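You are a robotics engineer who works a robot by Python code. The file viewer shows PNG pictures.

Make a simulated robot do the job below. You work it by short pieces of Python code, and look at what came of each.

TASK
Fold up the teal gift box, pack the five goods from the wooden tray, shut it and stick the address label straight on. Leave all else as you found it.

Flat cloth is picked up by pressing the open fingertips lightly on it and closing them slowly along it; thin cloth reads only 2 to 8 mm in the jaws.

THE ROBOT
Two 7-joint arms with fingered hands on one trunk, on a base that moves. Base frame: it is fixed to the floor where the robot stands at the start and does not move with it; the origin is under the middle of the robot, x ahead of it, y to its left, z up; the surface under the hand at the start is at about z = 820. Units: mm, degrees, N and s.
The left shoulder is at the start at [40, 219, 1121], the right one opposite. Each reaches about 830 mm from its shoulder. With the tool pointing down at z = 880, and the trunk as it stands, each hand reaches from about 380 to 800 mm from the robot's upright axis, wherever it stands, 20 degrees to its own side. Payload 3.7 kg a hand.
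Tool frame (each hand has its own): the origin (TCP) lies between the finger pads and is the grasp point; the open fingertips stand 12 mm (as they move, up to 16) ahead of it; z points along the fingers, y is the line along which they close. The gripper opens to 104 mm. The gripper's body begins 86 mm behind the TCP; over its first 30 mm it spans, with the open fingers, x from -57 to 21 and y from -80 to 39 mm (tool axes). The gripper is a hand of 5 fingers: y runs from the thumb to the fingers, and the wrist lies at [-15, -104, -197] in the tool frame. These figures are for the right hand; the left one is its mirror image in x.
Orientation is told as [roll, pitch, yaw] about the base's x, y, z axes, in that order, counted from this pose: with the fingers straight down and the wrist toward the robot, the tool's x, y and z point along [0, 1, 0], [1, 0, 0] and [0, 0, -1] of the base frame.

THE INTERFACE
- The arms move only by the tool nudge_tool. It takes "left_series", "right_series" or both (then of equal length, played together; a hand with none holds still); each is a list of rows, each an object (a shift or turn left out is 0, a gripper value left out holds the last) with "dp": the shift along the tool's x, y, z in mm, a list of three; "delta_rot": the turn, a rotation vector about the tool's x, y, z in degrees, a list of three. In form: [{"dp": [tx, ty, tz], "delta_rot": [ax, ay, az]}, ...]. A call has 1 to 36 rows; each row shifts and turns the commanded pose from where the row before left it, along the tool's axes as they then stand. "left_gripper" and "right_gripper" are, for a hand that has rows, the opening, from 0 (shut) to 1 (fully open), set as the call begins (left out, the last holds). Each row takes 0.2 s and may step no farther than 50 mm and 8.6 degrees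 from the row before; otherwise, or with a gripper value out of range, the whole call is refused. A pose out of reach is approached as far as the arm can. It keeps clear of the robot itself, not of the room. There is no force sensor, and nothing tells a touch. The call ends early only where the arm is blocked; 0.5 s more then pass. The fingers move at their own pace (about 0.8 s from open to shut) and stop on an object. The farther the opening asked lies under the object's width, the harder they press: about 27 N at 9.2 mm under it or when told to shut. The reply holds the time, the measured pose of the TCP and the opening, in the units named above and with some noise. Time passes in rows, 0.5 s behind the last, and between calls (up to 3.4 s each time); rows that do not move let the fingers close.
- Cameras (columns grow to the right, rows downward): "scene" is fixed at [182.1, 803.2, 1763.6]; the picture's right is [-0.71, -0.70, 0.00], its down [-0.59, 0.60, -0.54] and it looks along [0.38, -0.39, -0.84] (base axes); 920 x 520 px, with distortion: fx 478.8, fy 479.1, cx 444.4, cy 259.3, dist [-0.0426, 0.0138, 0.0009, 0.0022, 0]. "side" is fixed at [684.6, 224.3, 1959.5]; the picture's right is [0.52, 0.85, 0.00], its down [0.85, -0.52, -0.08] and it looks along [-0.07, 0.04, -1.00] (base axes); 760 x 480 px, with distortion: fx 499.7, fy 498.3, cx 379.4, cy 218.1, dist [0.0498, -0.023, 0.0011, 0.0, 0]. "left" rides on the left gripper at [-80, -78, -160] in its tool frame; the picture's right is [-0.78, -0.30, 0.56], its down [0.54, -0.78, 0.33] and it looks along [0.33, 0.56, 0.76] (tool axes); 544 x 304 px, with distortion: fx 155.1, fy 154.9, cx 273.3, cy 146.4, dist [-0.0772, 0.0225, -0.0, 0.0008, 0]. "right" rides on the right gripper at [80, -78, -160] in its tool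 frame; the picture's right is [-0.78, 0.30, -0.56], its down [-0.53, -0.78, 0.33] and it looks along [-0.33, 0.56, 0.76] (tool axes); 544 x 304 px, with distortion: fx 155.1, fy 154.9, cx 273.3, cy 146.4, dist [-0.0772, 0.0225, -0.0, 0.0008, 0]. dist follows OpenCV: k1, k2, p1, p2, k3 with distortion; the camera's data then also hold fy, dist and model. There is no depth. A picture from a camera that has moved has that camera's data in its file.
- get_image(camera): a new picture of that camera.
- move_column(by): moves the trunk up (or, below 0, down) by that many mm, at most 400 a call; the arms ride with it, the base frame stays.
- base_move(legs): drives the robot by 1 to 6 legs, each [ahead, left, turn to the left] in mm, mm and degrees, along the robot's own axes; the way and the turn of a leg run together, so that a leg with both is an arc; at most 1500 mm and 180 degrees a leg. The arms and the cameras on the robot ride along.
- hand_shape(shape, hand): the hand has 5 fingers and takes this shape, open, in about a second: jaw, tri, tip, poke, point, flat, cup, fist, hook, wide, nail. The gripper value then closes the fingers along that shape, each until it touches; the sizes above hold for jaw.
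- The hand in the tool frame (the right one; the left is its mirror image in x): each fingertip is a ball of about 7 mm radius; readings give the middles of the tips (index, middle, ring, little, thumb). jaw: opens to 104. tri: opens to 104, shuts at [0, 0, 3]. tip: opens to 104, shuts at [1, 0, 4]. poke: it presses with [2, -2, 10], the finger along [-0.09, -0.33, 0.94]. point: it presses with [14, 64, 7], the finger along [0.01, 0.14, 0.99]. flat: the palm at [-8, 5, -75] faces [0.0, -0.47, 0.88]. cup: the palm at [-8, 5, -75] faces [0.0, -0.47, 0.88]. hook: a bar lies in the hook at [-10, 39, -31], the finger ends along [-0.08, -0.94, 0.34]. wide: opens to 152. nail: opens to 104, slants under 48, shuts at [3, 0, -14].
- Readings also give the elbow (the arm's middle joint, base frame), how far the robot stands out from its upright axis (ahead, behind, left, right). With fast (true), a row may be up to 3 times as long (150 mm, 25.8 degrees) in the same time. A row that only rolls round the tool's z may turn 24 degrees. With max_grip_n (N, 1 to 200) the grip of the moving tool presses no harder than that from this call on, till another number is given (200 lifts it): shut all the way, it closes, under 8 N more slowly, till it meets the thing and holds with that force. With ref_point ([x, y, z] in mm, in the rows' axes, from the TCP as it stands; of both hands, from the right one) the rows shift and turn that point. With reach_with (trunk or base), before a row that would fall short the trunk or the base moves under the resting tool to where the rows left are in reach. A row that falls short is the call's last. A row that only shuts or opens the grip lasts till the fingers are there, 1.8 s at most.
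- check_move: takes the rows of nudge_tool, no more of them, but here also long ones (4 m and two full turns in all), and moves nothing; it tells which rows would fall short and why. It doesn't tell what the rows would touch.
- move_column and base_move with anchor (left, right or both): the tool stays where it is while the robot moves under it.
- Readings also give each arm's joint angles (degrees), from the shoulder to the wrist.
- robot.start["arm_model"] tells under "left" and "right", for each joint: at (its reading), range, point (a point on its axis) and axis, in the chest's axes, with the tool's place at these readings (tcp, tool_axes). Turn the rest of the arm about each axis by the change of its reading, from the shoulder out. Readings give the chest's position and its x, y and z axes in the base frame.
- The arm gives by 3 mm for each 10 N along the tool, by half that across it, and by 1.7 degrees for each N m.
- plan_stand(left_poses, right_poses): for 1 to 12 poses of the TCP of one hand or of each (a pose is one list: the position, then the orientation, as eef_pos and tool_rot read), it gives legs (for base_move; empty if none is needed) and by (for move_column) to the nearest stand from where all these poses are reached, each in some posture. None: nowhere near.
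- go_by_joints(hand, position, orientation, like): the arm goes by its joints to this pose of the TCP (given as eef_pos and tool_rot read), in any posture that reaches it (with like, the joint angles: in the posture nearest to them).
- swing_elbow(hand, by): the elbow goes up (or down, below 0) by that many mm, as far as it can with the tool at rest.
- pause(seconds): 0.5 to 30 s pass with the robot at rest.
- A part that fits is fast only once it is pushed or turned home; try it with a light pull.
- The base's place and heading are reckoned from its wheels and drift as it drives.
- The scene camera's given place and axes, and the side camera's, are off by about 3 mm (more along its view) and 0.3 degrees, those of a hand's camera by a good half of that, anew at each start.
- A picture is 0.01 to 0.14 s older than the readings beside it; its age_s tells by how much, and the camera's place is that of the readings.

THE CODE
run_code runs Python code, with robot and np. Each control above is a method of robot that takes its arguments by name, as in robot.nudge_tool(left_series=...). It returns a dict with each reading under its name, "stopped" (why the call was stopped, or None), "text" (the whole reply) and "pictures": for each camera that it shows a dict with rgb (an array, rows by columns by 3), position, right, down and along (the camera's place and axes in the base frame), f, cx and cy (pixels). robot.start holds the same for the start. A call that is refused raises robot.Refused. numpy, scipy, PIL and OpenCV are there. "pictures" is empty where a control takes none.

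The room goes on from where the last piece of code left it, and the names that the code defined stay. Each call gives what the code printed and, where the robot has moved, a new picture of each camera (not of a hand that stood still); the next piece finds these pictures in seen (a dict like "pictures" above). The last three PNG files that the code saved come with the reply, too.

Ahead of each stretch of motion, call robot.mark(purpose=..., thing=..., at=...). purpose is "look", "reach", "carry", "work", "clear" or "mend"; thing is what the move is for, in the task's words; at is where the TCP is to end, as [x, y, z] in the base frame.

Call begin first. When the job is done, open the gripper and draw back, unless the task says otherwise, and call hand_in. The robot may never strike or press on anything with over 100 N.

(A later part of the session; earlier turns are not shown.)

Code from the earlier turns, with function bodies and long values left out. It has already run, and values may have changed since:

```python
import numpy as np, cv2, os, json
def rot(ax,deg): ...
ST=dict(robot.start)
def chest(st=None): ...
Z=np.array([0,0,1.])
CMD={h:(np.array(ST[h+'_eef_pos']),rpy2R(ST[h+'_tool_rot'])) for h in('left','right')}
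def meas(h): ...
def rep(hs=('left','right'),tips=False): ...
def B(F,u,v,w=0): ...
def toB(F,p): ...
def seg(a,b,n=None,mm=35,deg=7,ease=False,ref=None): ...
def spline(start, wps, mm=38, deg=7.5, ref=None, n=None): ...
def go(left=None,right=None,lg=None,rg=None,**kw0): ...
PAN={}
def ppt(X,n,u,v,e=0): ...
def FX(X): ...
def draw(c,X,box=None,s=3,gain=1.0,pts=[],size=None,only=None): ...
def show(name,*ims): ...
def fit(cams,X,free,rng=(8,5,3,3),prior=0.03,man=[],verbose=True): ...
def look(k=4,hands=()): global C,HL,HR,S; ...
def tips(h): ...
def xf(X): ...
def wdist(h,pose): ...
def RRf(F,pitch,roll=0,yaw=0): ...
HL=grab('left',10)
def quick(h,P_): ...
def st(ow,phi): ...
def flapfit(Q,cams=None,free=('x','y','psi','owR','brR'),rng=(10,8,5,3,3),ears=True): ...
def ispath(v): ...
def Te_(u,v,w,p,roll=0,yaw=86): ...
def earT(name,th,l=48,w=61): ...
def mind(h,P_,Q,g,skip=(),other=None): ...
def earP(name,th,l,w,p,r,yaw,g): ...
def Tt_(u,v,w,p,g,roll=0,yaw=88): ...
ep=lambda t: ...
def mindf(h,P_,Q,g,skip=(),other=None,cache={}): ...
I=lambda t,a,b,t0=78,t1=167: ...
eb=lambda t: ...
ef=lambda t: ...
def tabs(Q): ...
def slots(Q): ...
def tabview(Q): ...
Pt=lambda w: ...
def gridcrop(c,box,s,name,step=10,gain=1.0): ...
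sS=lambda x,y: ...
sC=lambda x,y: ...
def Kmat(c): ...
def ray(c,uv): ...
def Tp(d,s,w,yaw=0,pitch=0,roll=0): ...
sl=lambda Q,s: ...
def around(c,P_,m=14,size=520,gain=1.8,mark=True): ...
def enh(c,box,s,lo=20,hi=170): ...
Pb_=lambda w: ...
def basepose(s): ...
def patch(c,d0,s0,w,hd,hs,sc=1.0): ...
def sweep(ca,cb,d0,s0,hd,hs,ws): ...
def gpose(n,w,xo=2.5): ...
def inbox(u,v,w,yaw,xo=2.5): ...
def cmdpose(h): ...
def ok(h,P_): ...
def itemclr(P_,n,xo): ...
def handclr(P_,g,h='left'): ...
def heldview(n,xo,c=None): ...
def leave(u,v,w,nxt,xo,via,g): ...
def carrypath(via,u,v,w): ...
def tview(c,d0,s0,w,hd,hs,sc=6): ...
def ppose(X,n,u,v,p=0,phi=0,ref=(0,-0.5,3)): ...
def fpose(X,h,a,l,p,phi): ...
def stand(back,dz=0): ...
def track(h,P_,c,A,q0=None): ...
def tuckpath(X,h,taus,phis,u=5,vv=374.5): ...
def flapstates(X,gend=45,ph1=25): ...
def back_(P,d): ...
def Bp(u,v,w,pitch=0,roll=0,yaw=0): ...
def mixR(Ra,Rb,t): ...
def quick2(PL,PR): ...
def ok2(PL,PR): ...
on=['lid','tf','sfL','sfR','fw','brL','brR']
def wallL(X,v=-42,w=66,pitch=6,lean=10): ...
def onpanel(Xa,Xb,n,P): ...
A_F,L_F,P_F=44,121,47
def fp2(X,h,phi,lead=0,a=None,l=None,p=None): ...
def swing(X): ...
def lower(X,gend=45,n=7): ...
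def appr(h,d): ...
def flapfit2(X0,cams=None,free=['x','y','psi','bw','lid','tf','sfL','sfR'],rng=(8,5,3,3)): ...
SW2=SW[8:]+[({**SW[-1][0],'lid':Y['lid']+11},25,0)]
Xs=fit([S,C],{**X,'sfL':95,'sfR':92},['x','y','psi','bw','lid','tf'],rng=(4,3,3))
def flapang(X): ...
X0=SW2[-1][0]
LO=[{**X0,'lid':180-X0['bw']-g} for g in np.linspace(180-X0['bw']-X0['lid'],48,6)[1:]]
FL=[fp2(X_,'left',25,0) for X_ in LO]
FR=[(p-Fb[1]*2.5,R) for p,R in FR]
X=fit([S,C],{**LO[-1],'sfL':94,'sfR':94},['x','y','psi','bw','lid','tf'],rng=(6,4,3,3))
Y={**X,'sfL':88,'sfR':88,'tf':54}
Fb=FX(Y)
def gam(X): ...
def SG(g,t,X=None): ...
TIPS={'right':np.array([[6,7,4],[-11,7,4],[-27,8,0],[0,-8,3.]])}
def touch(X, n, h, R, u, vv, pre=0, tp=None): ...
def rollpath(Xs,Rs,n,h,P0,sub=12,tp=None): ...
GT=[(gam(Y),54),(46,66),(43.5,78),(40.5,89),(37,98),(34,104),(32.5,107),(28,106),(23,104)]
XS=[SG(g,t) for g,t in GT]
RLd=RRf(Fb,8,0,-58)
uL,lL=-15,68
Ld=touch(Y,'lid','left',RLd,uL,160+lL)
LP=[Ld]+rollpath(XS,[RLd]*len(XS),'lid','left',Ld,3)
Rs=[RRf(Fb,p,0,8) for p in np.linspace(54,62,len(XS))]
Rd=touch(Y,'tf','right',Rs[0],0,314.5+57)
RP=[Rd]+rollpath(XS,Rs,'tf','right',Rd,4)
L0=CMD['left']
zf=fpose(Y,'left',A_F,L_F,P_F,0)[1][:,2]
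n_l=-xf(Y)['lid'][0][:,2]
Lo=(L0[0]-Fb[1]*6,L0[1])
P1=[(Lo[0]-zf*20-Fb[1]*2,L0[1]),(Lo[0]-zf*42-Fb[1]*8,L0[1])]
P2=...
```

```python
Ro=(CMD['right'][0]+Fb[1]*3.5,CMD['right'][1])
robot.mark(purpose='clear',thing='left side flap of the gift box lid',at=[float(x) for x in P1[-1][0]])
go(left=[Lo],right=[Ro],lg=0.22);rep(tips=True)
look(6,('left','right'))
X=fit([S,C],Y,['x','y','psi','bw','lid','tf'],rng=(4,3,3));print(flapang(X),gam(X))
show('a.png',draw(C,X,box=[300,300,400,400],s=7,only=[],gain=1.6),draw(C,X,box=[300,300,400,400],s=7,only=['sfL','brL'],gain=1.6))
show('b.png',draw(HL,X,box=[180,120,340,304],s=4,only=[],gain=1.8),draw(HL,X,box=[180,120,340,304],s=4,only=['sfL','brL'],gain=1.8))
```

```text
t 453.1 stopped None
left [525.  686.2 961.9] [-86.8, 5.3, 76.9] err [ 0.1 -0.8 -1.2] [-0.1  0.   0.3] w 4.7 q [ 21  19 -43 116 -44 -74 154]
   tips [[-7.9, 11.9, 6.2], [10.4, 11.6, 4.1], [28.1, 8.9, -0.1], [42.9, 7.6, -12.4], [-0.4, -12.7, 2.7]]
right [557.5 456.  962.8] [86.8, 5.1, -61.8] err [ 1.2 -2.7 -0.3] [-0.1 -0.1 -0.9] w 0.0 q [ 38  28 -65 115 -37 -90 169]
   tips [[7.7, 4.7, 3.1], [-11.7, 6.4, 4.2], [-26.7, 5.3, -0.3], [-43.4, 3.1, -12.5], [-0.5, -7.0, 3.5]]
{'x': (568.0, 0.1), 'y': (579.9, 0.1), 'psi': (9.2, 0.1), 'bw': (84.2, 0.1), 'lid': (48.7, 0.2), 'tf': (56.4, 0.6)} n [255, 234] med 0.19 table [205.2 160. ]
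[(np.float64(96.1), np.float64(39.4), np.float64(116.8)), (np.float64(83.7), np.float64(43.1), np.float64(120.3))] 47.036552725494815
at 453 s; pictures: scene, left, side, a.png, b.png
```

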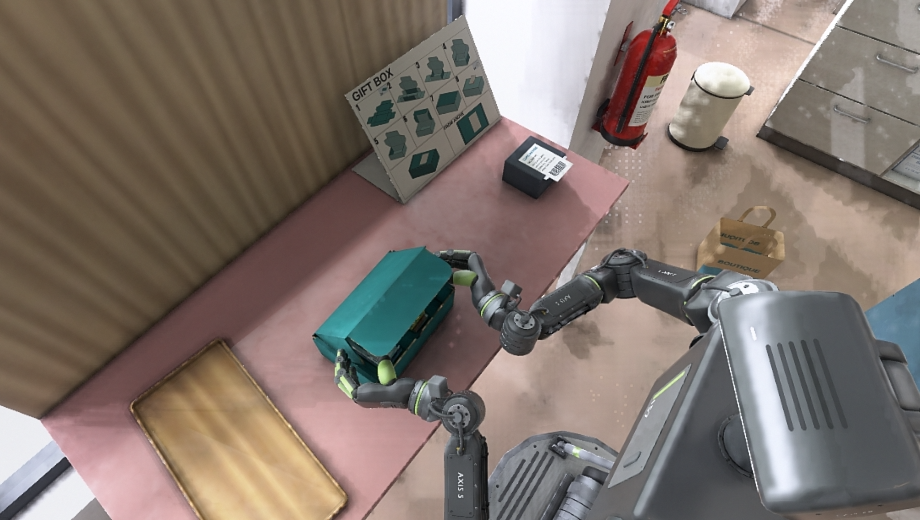

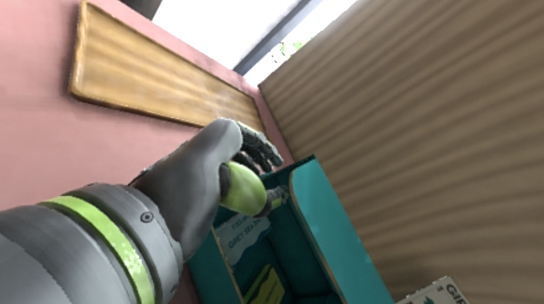

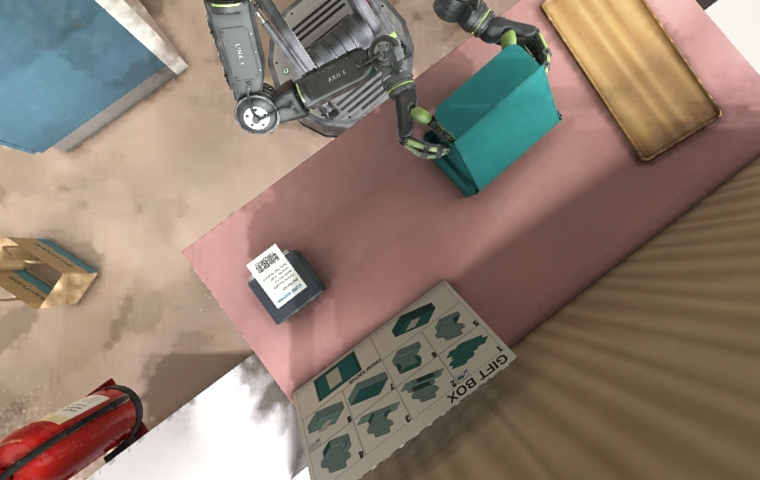

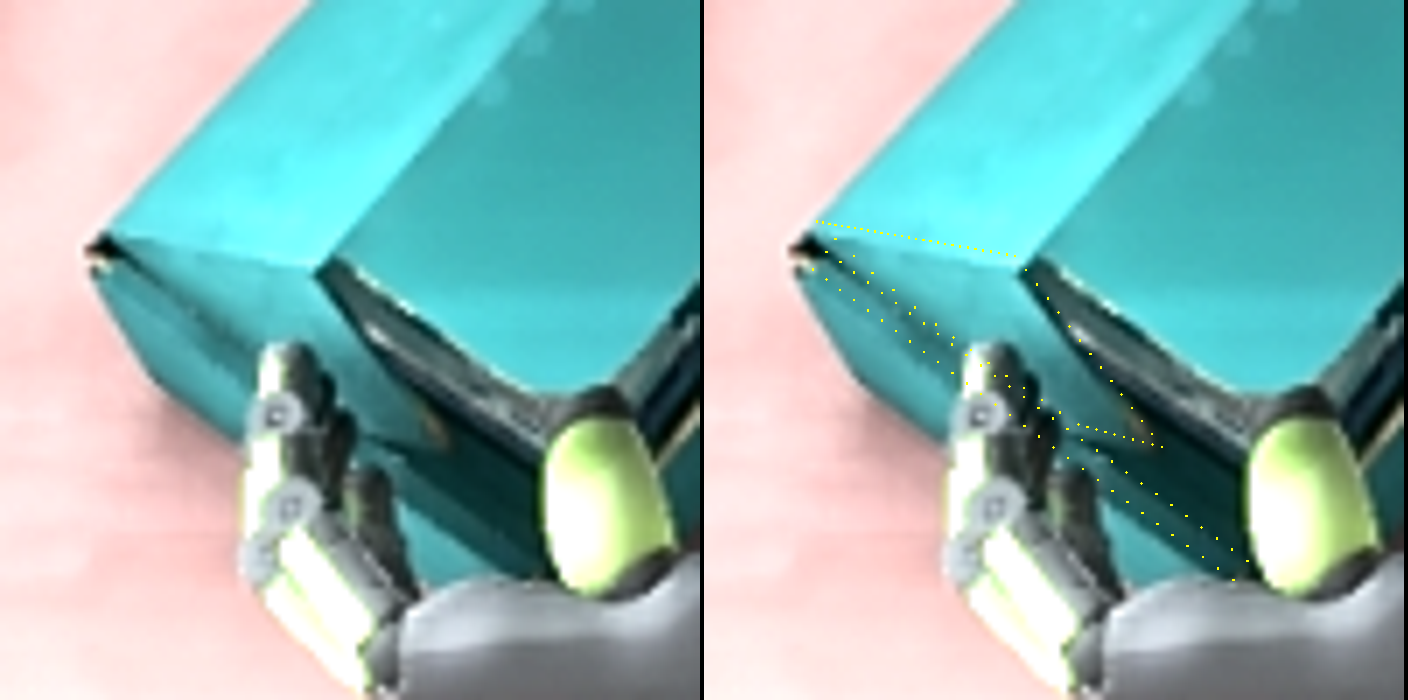

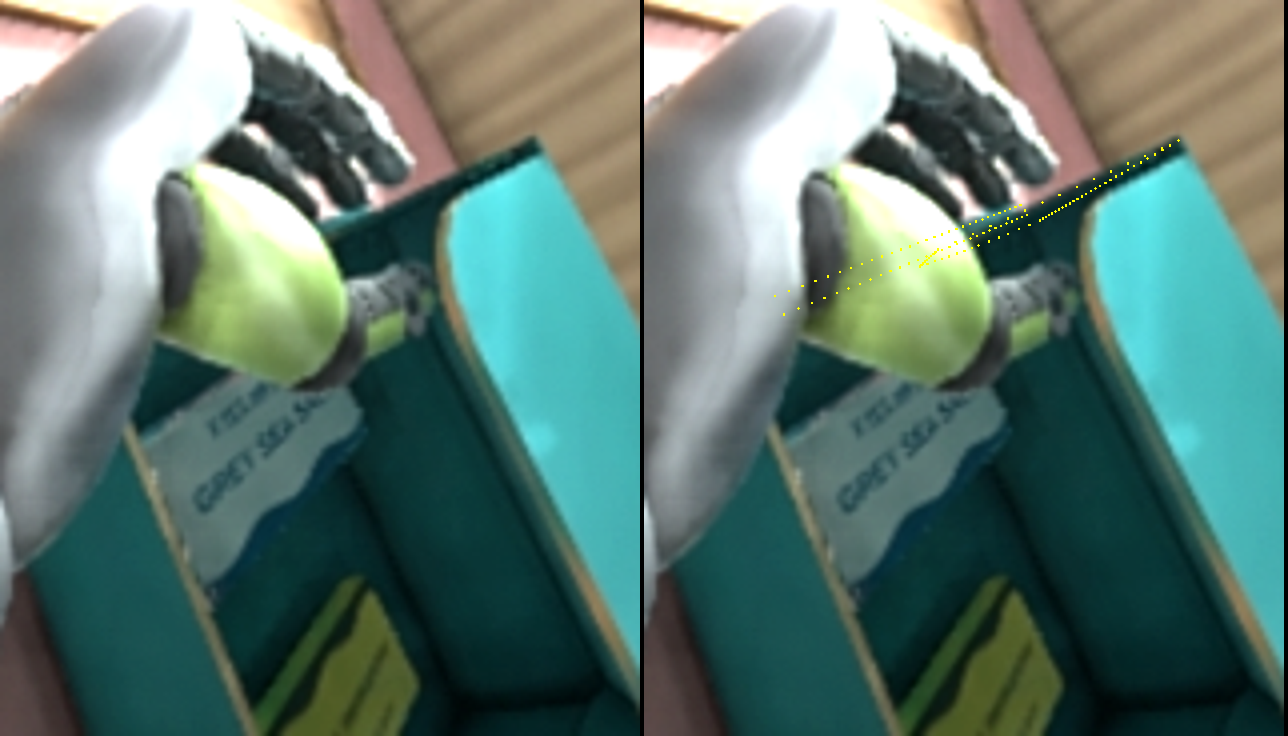

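```python
Y={**X,'sfL':85,'sfR':85,'tf':54.5};Fb=FX(Y)
RLd=RRf(Fb,8,0,-58);Ld=touch(Y,'lid','left',RLd,uL,160+lL);n_l=-xf(Y)['lid'][0][:,2]
P2=spline(P1[0],[P1[1],(B(Fb,-152,-72,158),mixR(L0[1],RLd,.12)),(B(Fb,-165,-20,195),mixR(L0[1],RLd,.5)),(B(Fb,-105,48,190),mixR(L0[1],RLd,.88)),(Ld[0]+n_l*18+Z*4-Fb[1]*10,RLd)],mm=40,deg=8.2)
PL=[P1[0]]+P2
print(len(PL),['%d'%mindf('left',p,Y,0.22,other=(CMD['right'],0))[0] for p in PL]);ok('left',PL)
go(left=PL[:6])
robot.mark(purpose='reach',thing='lid of the gift box',at=[float(x) for x in Ld[0]])
go(left=PL[6:],lg=0.0,max_grip_n=200);rep(tips=True)
look(5,('left','right'))
X=fit([S,C],Y,['x','y','psi','bw','lid','tf'],rng=(6,4,3,3));print(flapang(X)[1],gam(X))
show('a.png',draw(S,X,size=500,only=on,gain=1.3),draw(C,X,size=500,only=on,gain=1.5))
show('b.png',draw(HL,X,box=[100,60,480,304],s=2,only=on,gain=1.4),draw(HR,X,box=[64,60,400,304],s=2,only=on,gain=1.4))
```

```text
19 ['2', '18', '30', '33', '34', '35', '37', '39', '40', '39', '37', '35', '31', '25', '20', '19', '23', '20', '15']
t 458.7 stopped None
left [626.9 614.1 977.9] [-0.1, -8.3, -48.5] err [ 0.6 -0.6 -0. ] [-0.3 -0.1  0.3] w 0.1 q [ 95  22 -95  60 114 -47 -26]
   tips [[-5.8, 4.3, 3.1], [11.5, 1.1, 2.8], [26.5, 3.5, -0.1], [42.4, 5.9, -11.8], [1.1, 0.9, 0.2]]
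right [556.5 459.4 963.5] [87.0, 5.0, -60.9] err [0.2 0.7 0.4] [-0.1 -0.3 -0. ] w 0.0 q [ 38  28 -65 116 -37 -90 168]
   tips [[5.6, 5.3, 2.2], [-11.7, 6.4, 4.2], [-27.4, 7.6, -0.8], [-43.4, 3.1, -12.5], [-0.5, -7.0, 3.5]]
{'x': (563.9, 0.1), 'y': (581.9, 0.1), 'psi': (11.0, 0.1), 'bw': (84.4, 0.1), 'lid': (48.6, 0.2), 'tf': (56.0, 0.5)} n [204, 264] med 0.15 table [201.3 162.4]
(np.float64(85.8), np.float64(43.2), np.float64(120.7)) 47.066048471661034
at 459 s; pictures: scene, left, side, a.png, b.png
```

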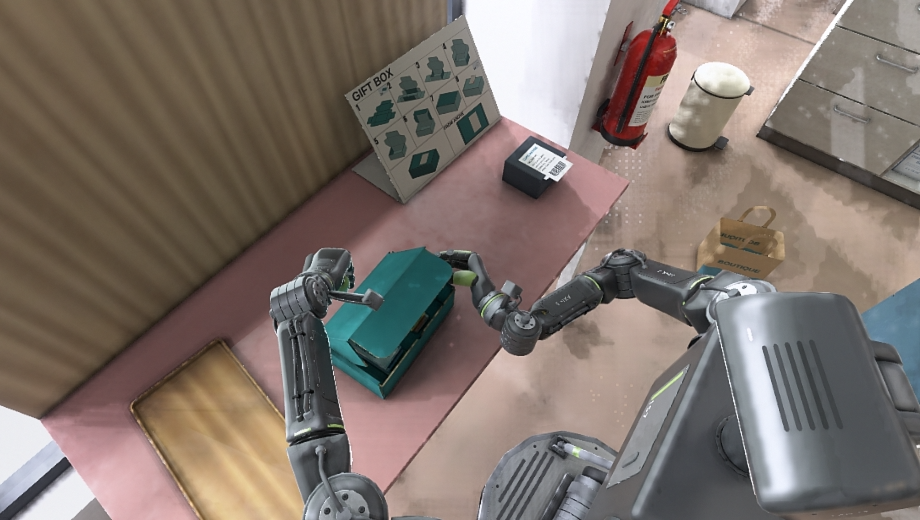

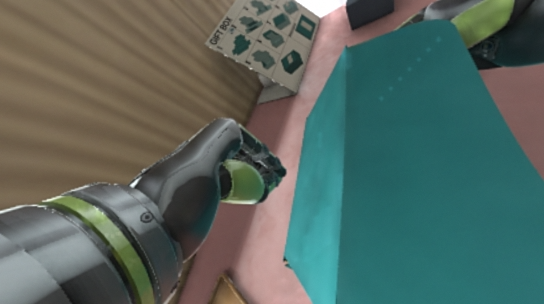

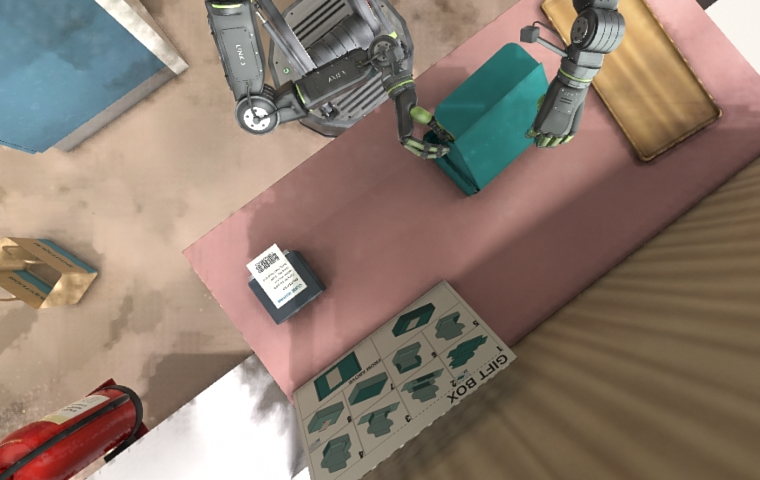

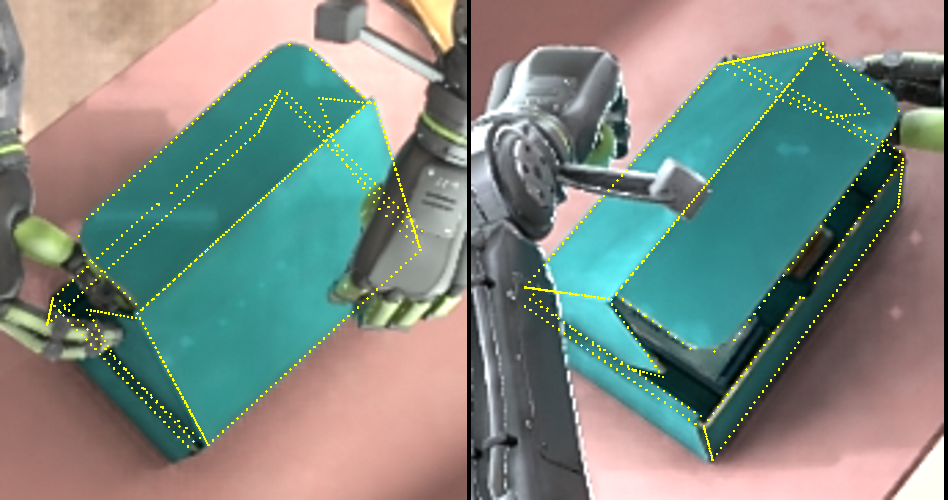

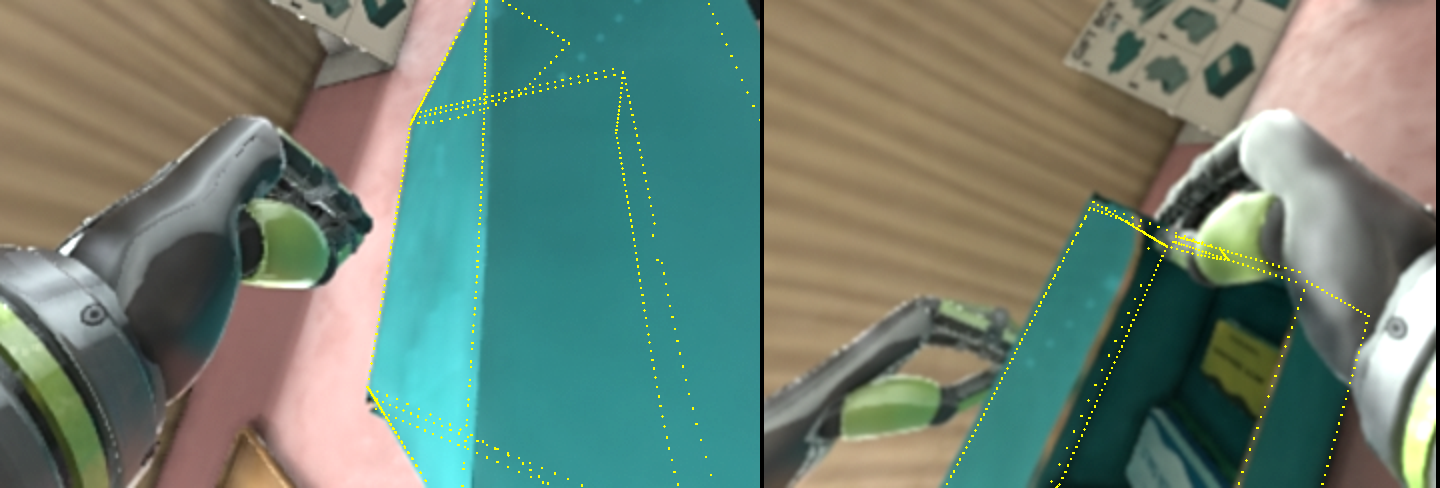

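```python
Y={**X,'sfL':85,'sfR':85,'tf':55};Fb=FX(Y)
tpL=np.array(ST['left_fingertips'])[[0,1,2,4]]
RLd=RRf(Fb,8,0,-60);Ld=touch(Y,'lid','left',RLd,-12,160+lL,pre=1.5,tp=tpL)
print(toB(Fb,Ld[0]),toB(Fb,CMD['left'][0]),(cmdpose('left')[0]-CMD['left'][0]).round(1))
PL=seg(CMD['left'],Ld,n=2);ok('left',PL)
go(left=PL);rep(('left',),True)
robot.mark(purpose='clear',thing='right side flap of the gift box lid',at=[float(x) for x in CMD['right'][0]])
go(right=[CMD['right']]*2,rg=0.22,max_grip_n=200);rep(tips=True)
look(5,('left','right'))
X=fit([S,C],Y,['x','y','psi','bw','lid','tf'],rng=(6,4,3,3));print(gam(X))
R_,t_=xf(X)['lid'];print([((p-t_)@R_).round(1).tolist() for p in tips('left')])
show('a.png',draw(S,X,size=500,only=on,gain=1.3),draw(C,X,size=500,only=on,gain=1.5))
show('b.png',draw(HL,X,box=[100,60,480,304],s=2,only=on,gain=1.4),draw(HR,X,box=[64,60,400,304],s=2,only=on,gain=1.4))
```

```text
[-12.          47.16267229 139.29872192] [-20.30371535  67.44646372 157.94713503] [ 0.7 -0.5  0.5]
t 459.5 stopped None
left [609.  602.  960.3] [0.0, -8.3, -48.9] err [ 1.1 -0.7  1. ] [-0.2 -0.2  0.1] w 0.1 q [ 95  24 -97  68 110 -44 -21]
   tips [[-5.8, 4.3, 3.1], [11.5, 1.1, 2.8], [26.5, 3.5, -0.1], [42.4, 5.9, -11.8], [1.1, 0.9, 0.2]]
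t 460.8 stopped None
left [608.9 601.7 960.2] [-0.1, -8.3, -48.9] err [ 1.  -1.   0.9] [-0.3 -0.1  0.1] w 0.1 q [ 95  24 -97  68 110 -44 -21]
   tips [[-5.8, 4.3, 3.1], [11.5, 1.1, 2.8], [26.5, 3.5, -0.1], [42.4, 5.9, -11.8], [1.1, 0.9, 0.2]]
right [556.6 459.4 963.1] [86.9, 5.3, -60.7] err [ 0.3  0.7 -0. ] [ 0.2 -0.   0.2] w 22.8 q [ 38  28 -65 116 -37 -89 168]
   tips [[6.1, 17.8, 4.6], [-10.8, 18.6, 3.2], [-28.7, 18.4, -0.5], [-42.4, 21.3, -12.1], [0.3, -19.9, 3.8]]
{'x': (563.8, 0.1), 'y': (581.4, 0.1), 'psi': (10.9, 0.1), 'bw': (84.3, 0.1), 'lid': (48.7, 0.2), 'tf': (55.6, 0.5)} n [195, 223] med 0.15 table [201.2 161.9]
46.99442449494498
[[-4.4, 228.1, -7.8], [-15.9, 218.9, -17.5], [-21.8, 211.7, -29.8], [-29.2, 210.8, -48.3], [-11.2, 227.1, -12.4]]
at 461 s; pictures: scene, right, left, side, a.png, b.png
```

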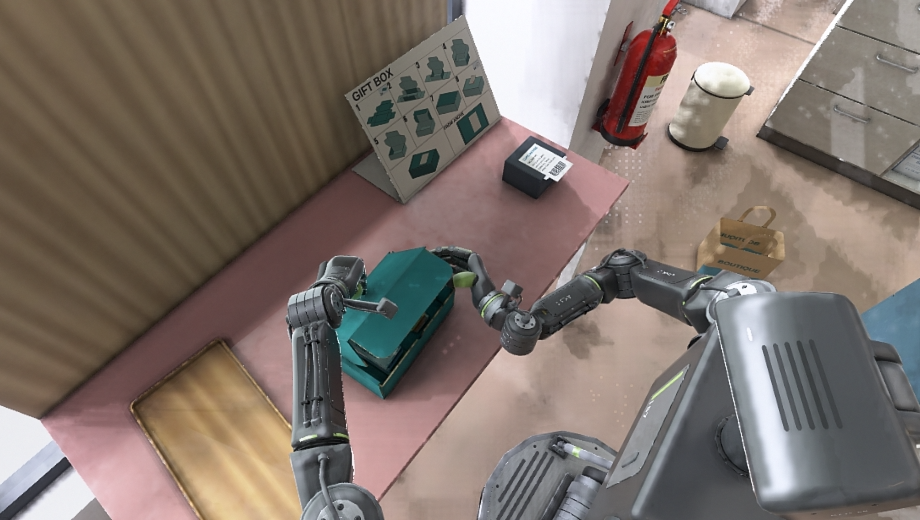

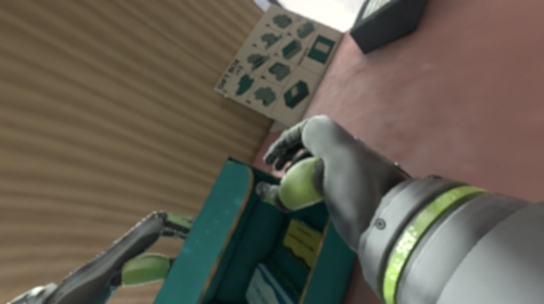

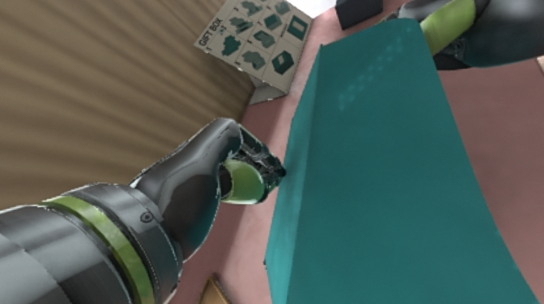

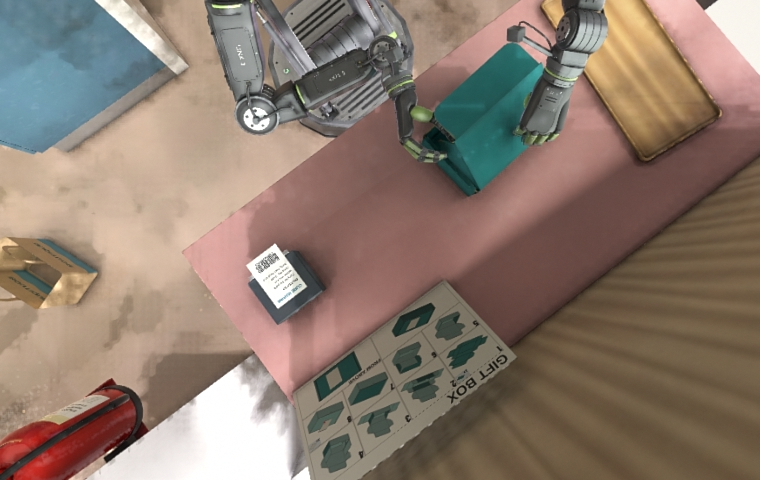

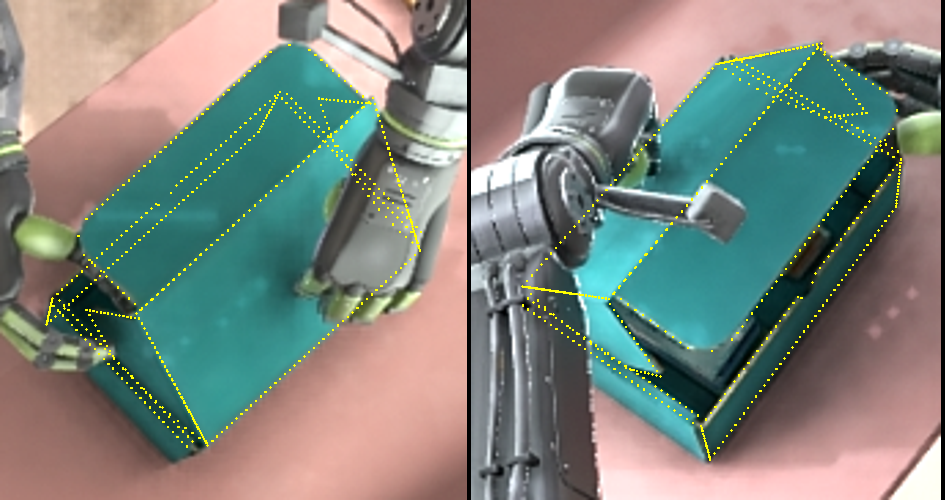

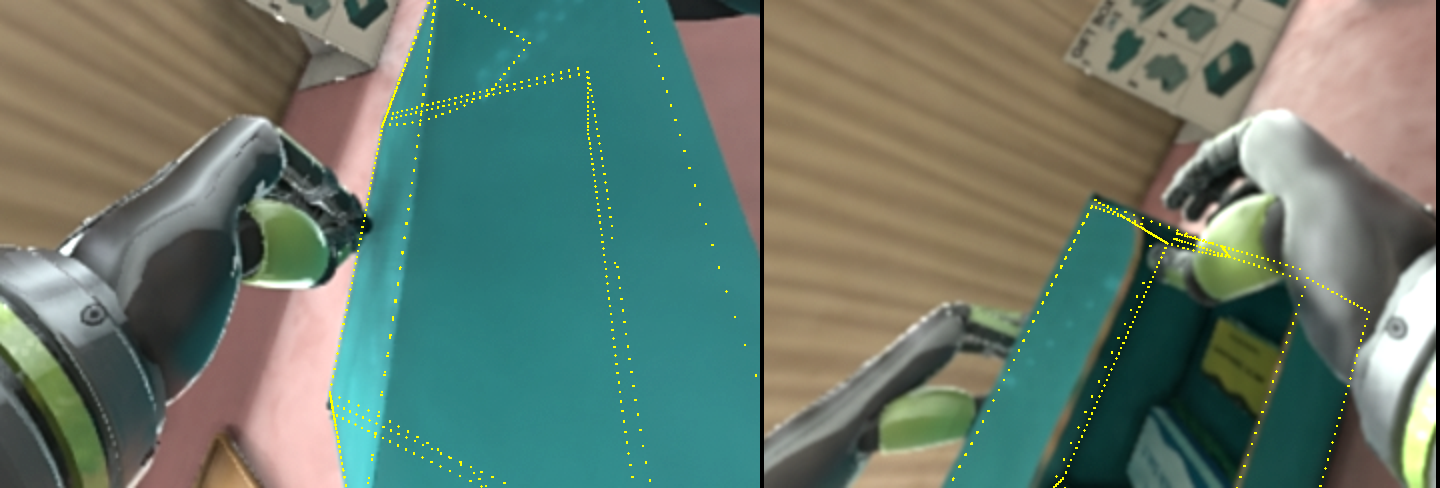

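```python
Y={**X,'sfL':85,'sfR':85,'tf':55};Fb=FX(Y)
GT=[(gam(Y),55),(45.7,66),(43.5,78),(40.5,89),(37,98),(34,104),(32.5,107),(28,106),(23,104)]
XS=[SG(g,t) for g,t in GT]
tpR=np.array([[6,7.5,3.6],[-11,7.6,3.8],[-27.5,8.5,0],[0,-8.8,2.8]])
Rs=[RRf(Fb,p,0,8) for p in np.linspace(54,62,len(XS))];Rd=touch(Y,'tf','right',Rs[0],4,314.5+56,tp=tpR);RP=[Rd]+rollpath(XS,Rs,'tf','right',Rd,4,tp=tpR)
R0=CMD['right'];zf=fpose(Y,'right',A_F,L_F,P_F,0)[1][:,2];print(toB(Fb,R0[0]),toB(Fb,Rd[0]))
P1=(R0[0]-zf*20+Fb[1]*2,R0[1])
PR=[P1]+spline(P1,[(R0[0]-zf*44+Fb[1]*8,R0[1]),(B(Fb,140,-100,160),mixR(R0[1],Rd[1],.15)),(B(Fb,120,-118,215),mixR(R0[1],Rd[1],.55)),(B(Fb,45,-92,238),mixR(R0[1],Rd[1],.9)),(Rd[0]+Z*14-Fb[2]*3,Rd[1])],mm=40,deg=8)
print(len(PR),['%d %s'%mindf('right',p,Y,0.22,other=(CMD['left'],0)) for p in PR]);print(['%d'%mindf('right',p,Y,0.02,other=(CMD['left'],0))[0] for p in PR])
print(quick('right',PR+RP))
```

```text
[119.1533574  -30.57065359 143.12497017] [  4.         -76.9245187  203.89625054]
14 ['9 ringtip-sfR', '28 middletip-sfR', '29 thumbtip-tf', '28 thumbtip-tf', '26 thumbtip-tf', '26 thumbtip-tf', '28 thumbtip-tf', '30 thumbtip-tf', '30 thumbtip-tf', '29 thumbtip-tf', '29 thumbtip-tf', '29 thumbtip-tf', '26 thumbtip-tf', '6 thumbtip-tf']
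['0', '24', '33', '30', '27', '25', '27', '30', '32', '31', '33', '35', '33', '13']
every row is in reach
at 461 s; pictures: scene, side
```

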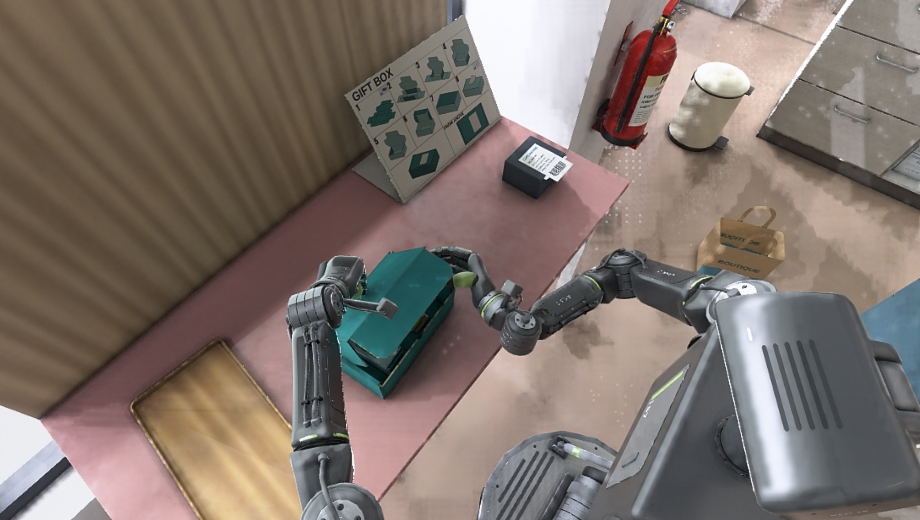

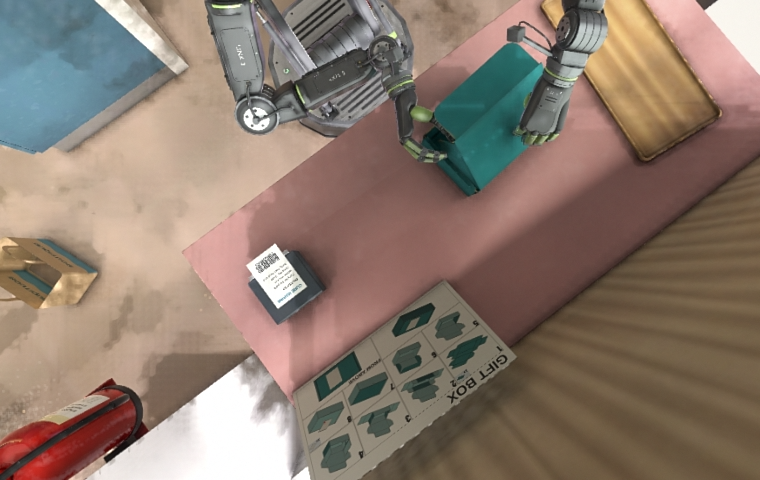

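```python
ok('right',PR)
robot.mark(purpose='reach',thing='tuck flap of the gift box lid',at=[float(x) for x in Rd[0]])
go(right=PR[:3]);go(right=PR[3:],rg=0.03);rep(tips=True)
look(5,('left','right'))
X=fit([S,C],Y,['x','y','psi','bw','lid','tf'],rng=(6,4,3,3));print(gam(X))
for h in CMD:print(h,(cmdpose(h)[0]-CMD[h][0]).round(1))
R_,t_=xf(X)['tf'];print([((p-t_)@R_).round(1).tolist() for p in tips('right')])
show('a.png',draw(S,X,size=500,only=on,gain=1.3),draw(C,X,size=500,only=on,gain=1.5))
show('b.png',draw(HL,X,box=[100,60,544,304],s=1.7,only=on,gain=1.4),draw(HR,X,box=[0,60,400,304],s=1.7,only=on,gain=1.4))
```

```text
t 464.7 stopped None
left [609.1 601.9 960.1] [-0.1, -8.3, -48.9] err [ 1.2 -0.8  0.8] [-0.3 -0.1  0.1] w 0.1 q [ 94  24 -97  68 110 -43 -21]
   tips [[-5.8, 4.3, 3.1], [11.5, 1.1, 2.8], [26.5, 3.5, -0.1], [42.4, 5.9, -11.8], [1.8, 1.4, 0.1]]
right [ 485.   562.1 1039.2] [-0.1, -54.2, 18.8] err [-1.1 -0.3  1.3] [ 0.  -0.2 -0.1] w 2.5 q [ 61  25 -77 129 -22 -87  74]
   tips [[6.3, 8.3, 4.7], [-10.4, 9.1, 3.8], [-27.5, 9.9, 0.5], [-43.8, 12.2, -13.0], [-0.9, -9.1, 2.9]]
{'x': (563.4, 0.1), 'y': (580.8, 0.1), 'psi': (10.7, 0.1), 'bw': (84.1, 0.1), 'lid': (48.6, 0.2), 'tf': (55.4, 0.6)} n [209, 182] med 0.13 table [200.8 161.3]
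47.29428183393037
left [ 0.4 -0.2  0.3]
right [-0.6 -0.1  0. ]
[[-3.7, 364.6, -34.5], [12.9, 362.4, -35.4], [30.2, 361.9, -37.9], [47.6, 367.7, -48.6], [5.1, 376.9, -23.1]]
at 465 s; pictures: scene, right, side, a.png, b.png
```

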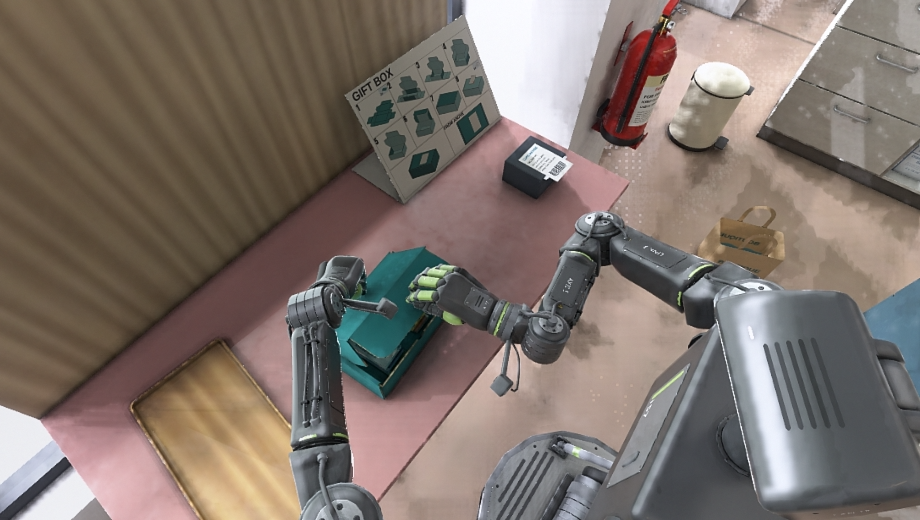

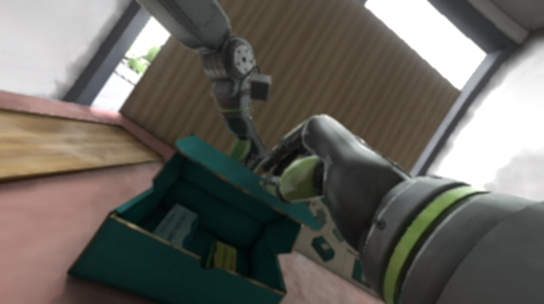

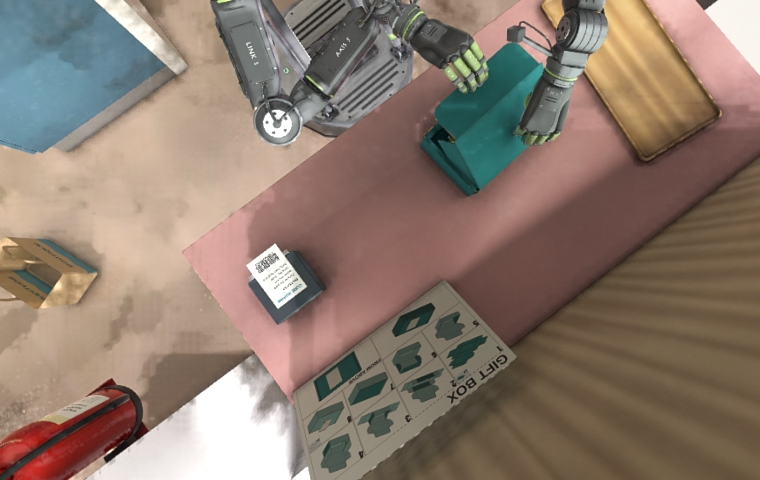

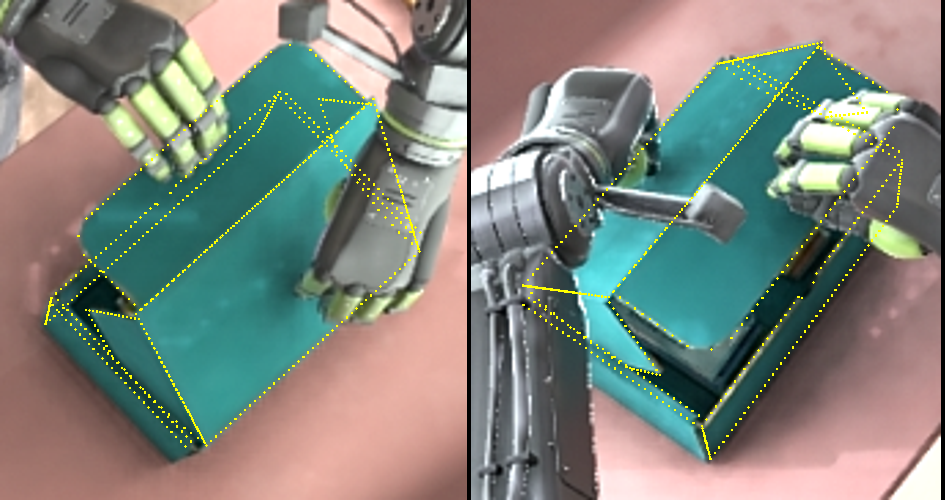

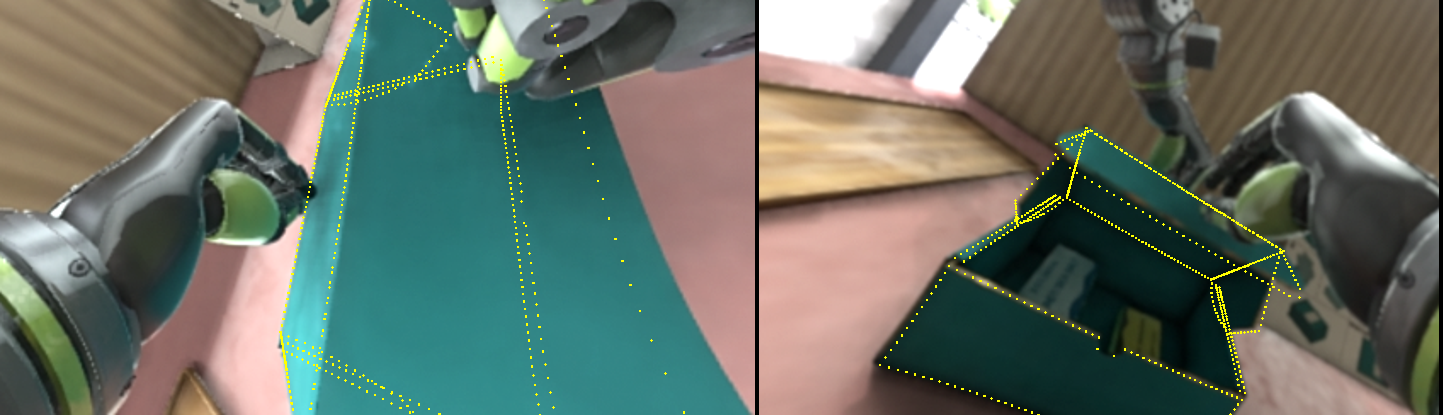

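```python
X=fit([S,C,HR,HL],{**X,'tf':51},['x','y','psi','bw','lid','tf','fw'],rng=(6,4,3,3));print(gam(X))
Y={**X,'sfL':85,'sfR':85};Fb=FX(Y)
tpR=np.array(ST['right_fingertips'])[[0,1,2,4]];tpL=np.array(ST['left_fingertips'])[[0,1,2,4]]
GT=[(gam(Y),Y['tf']),(45.7,65),(43.5,78),(40.5,89),(37,98),(34,104),(32.5,107),(28,106),(23,104)]
XS=[SG(g,t) for g,t in GT]
Rs=[RRf(Fb,p,0,6) for p in np.linspace(54,62,len(XS))];Rd=touch(Y,'tf','right',Rs[0],4,314.5+55,tp=tpR);RP=[Rd]+rollpath(XS,Rs,'tf','right',Rd,6,tp=tpR)
Lm=(meas('left')[0],CMD['left'][1]);Ld=touch(Y,'lid','left',Lm[1],*((Lm[0]-xf(Y)['lid'][1])@xf(Y)['lid'][0])[:2],tp=tpL)
LP=[Ld]+rollpath(XS,[Ld[1]]*len(XS),'lid','left',Ld,3,tp=tpL)
LP=[(p+xf(X_)['lid'][0][:,2]*pre,R) for (p,R),X_,pre in zip(LP,XS,[1.5,2,2.5,3,3,3,3,3,3])]
RP=[(p+xf(X_)['tf'][0][:,2]*pre,R) for (p,R),X_,pre in zip(RP,XS,[0,0,.5,1,1,1,1,1,1])]
print((LP[0][0]-CMD['left'][0]).round(1),[toB(Fb,p[0]).round().tolist() for p in RP])
print([((p+R@tpR[[0,3]].T.T.T - 0)[:0]) for p,R in []])
print([[round(float((p+R@t-xf(X_)['tf'][1])@xf(X_)['tf'][0][:,1]-314.5)) for t in tpR[[1,3]]] for (p,R),X_ in zip(RP,XS)])
ok2(LP,RP)
robot.mark(purpose='work',thing='tuck flap of the gift box lid',at=[float(x) for x in RP[-1][0]])
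go(left=LP[:7],right=RP[:7]);rep(tips=True)
look(5,('left','right'))
X=fit([S,C,HR],XS[6],['x','y','psi','bw','lid','tf','fw'],rng=(8,6,4,3,3));print(gam(X),[toB(FX(X),ppt(X,'tf',u,390.5)).round(1) for u in(-90,90)],toB(FX(X),ppt(X,'fw',0,-158)).round(1))
show('a.png',draw(S,X,size=500,only=on,gain=1.3),draw(C,X,size=500,only=on,gain=1.5))
show('b.png',draw(HL,X,box=[100,60,544,304],s=1.7,only=on,gain=1.4),draw(HR,X,box=[0,60,400,304],s=1.7,only=on,gain=1.4))
```

```text
{'x': (563.1, 0.1), 'y': (581.6, 0.1), 'psi': (10.7, 0.0), 'bw': (84.3, 0.1), 'lid': (48.1, 0.1), 'tf': (55.2, 0.6), 'fw': (87.2, 0.3)} n [210, 181, 109, 151] med 0.26 table [200.5 162.2]
47.594043593246994
[ 0.3 -1.  -0. ] [[4.0, -75.0, 206.0], [4.0, -76.0, 191.0], [4.0, -74.0, 173.0], [4.0, -70.0, 156.0], [4.0, -69.0, 143.0], [4.0, -69.0, 134.0], [4.0, -69.0, 130.0], [4.0, -73.0, 119.0], [4.0, -77.0, 106.0]]
[]
[[45, 59], [42, 58], [38, 56], [36, 54], [34, 53], [33, 51], [33, 50], [33, 50], [32, 49]]
t 466.6 stopped None
left [597.6 598.5 944.8] [-0.1, -8.4, -48.8] err [ 1.1 -1.   0.2] [-0.4 -0.2  0.2] w 0.1 q [ 94  25 -98  71 108 -41 -18]
   tips [[-5.8, 4.3, 3.1], [11.5, 1.1, 2.8], [26.5, 3.5, -0.1], [42.4, 5.9, -11.8], [1.8, 1.4, 0.1]]
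right [491.9 565.2 950.9] [0.8, -60.1, 16.3] err [-4.6  0.4  1.1] [0.4 0.  0.3] w 3.9 q [ 51  25 -87 118 -44 -81  88]
   tips [[6.3, 8.8, 3.7], [-10.9, 7.3, 3.0], [-28.0, 9.5, -0.2], [-43.8, 12.2, -13.0], [-0.1, -9.6, 2.8]]
{'x': (564.9, 0.1), 'y': (582.1, 0.1), 'psi': (11.1, 0.0), 'bw': (84.7, 0.1), 'lid': (65.0, 0.1), 'tf': (104.8, 0.7), 'fw': (87.8, 0.2)} n [235, 182, 143] med 0.16 table [202.3 162.5]
30.27834680184364 [array([-90. , -68.2,  87.3]), array([ 90. , -68.2,  87.3])] [ -0.  -81.1  80.9]
at 467 s; pictures: scene, right, left, side, a.png, b.png
```

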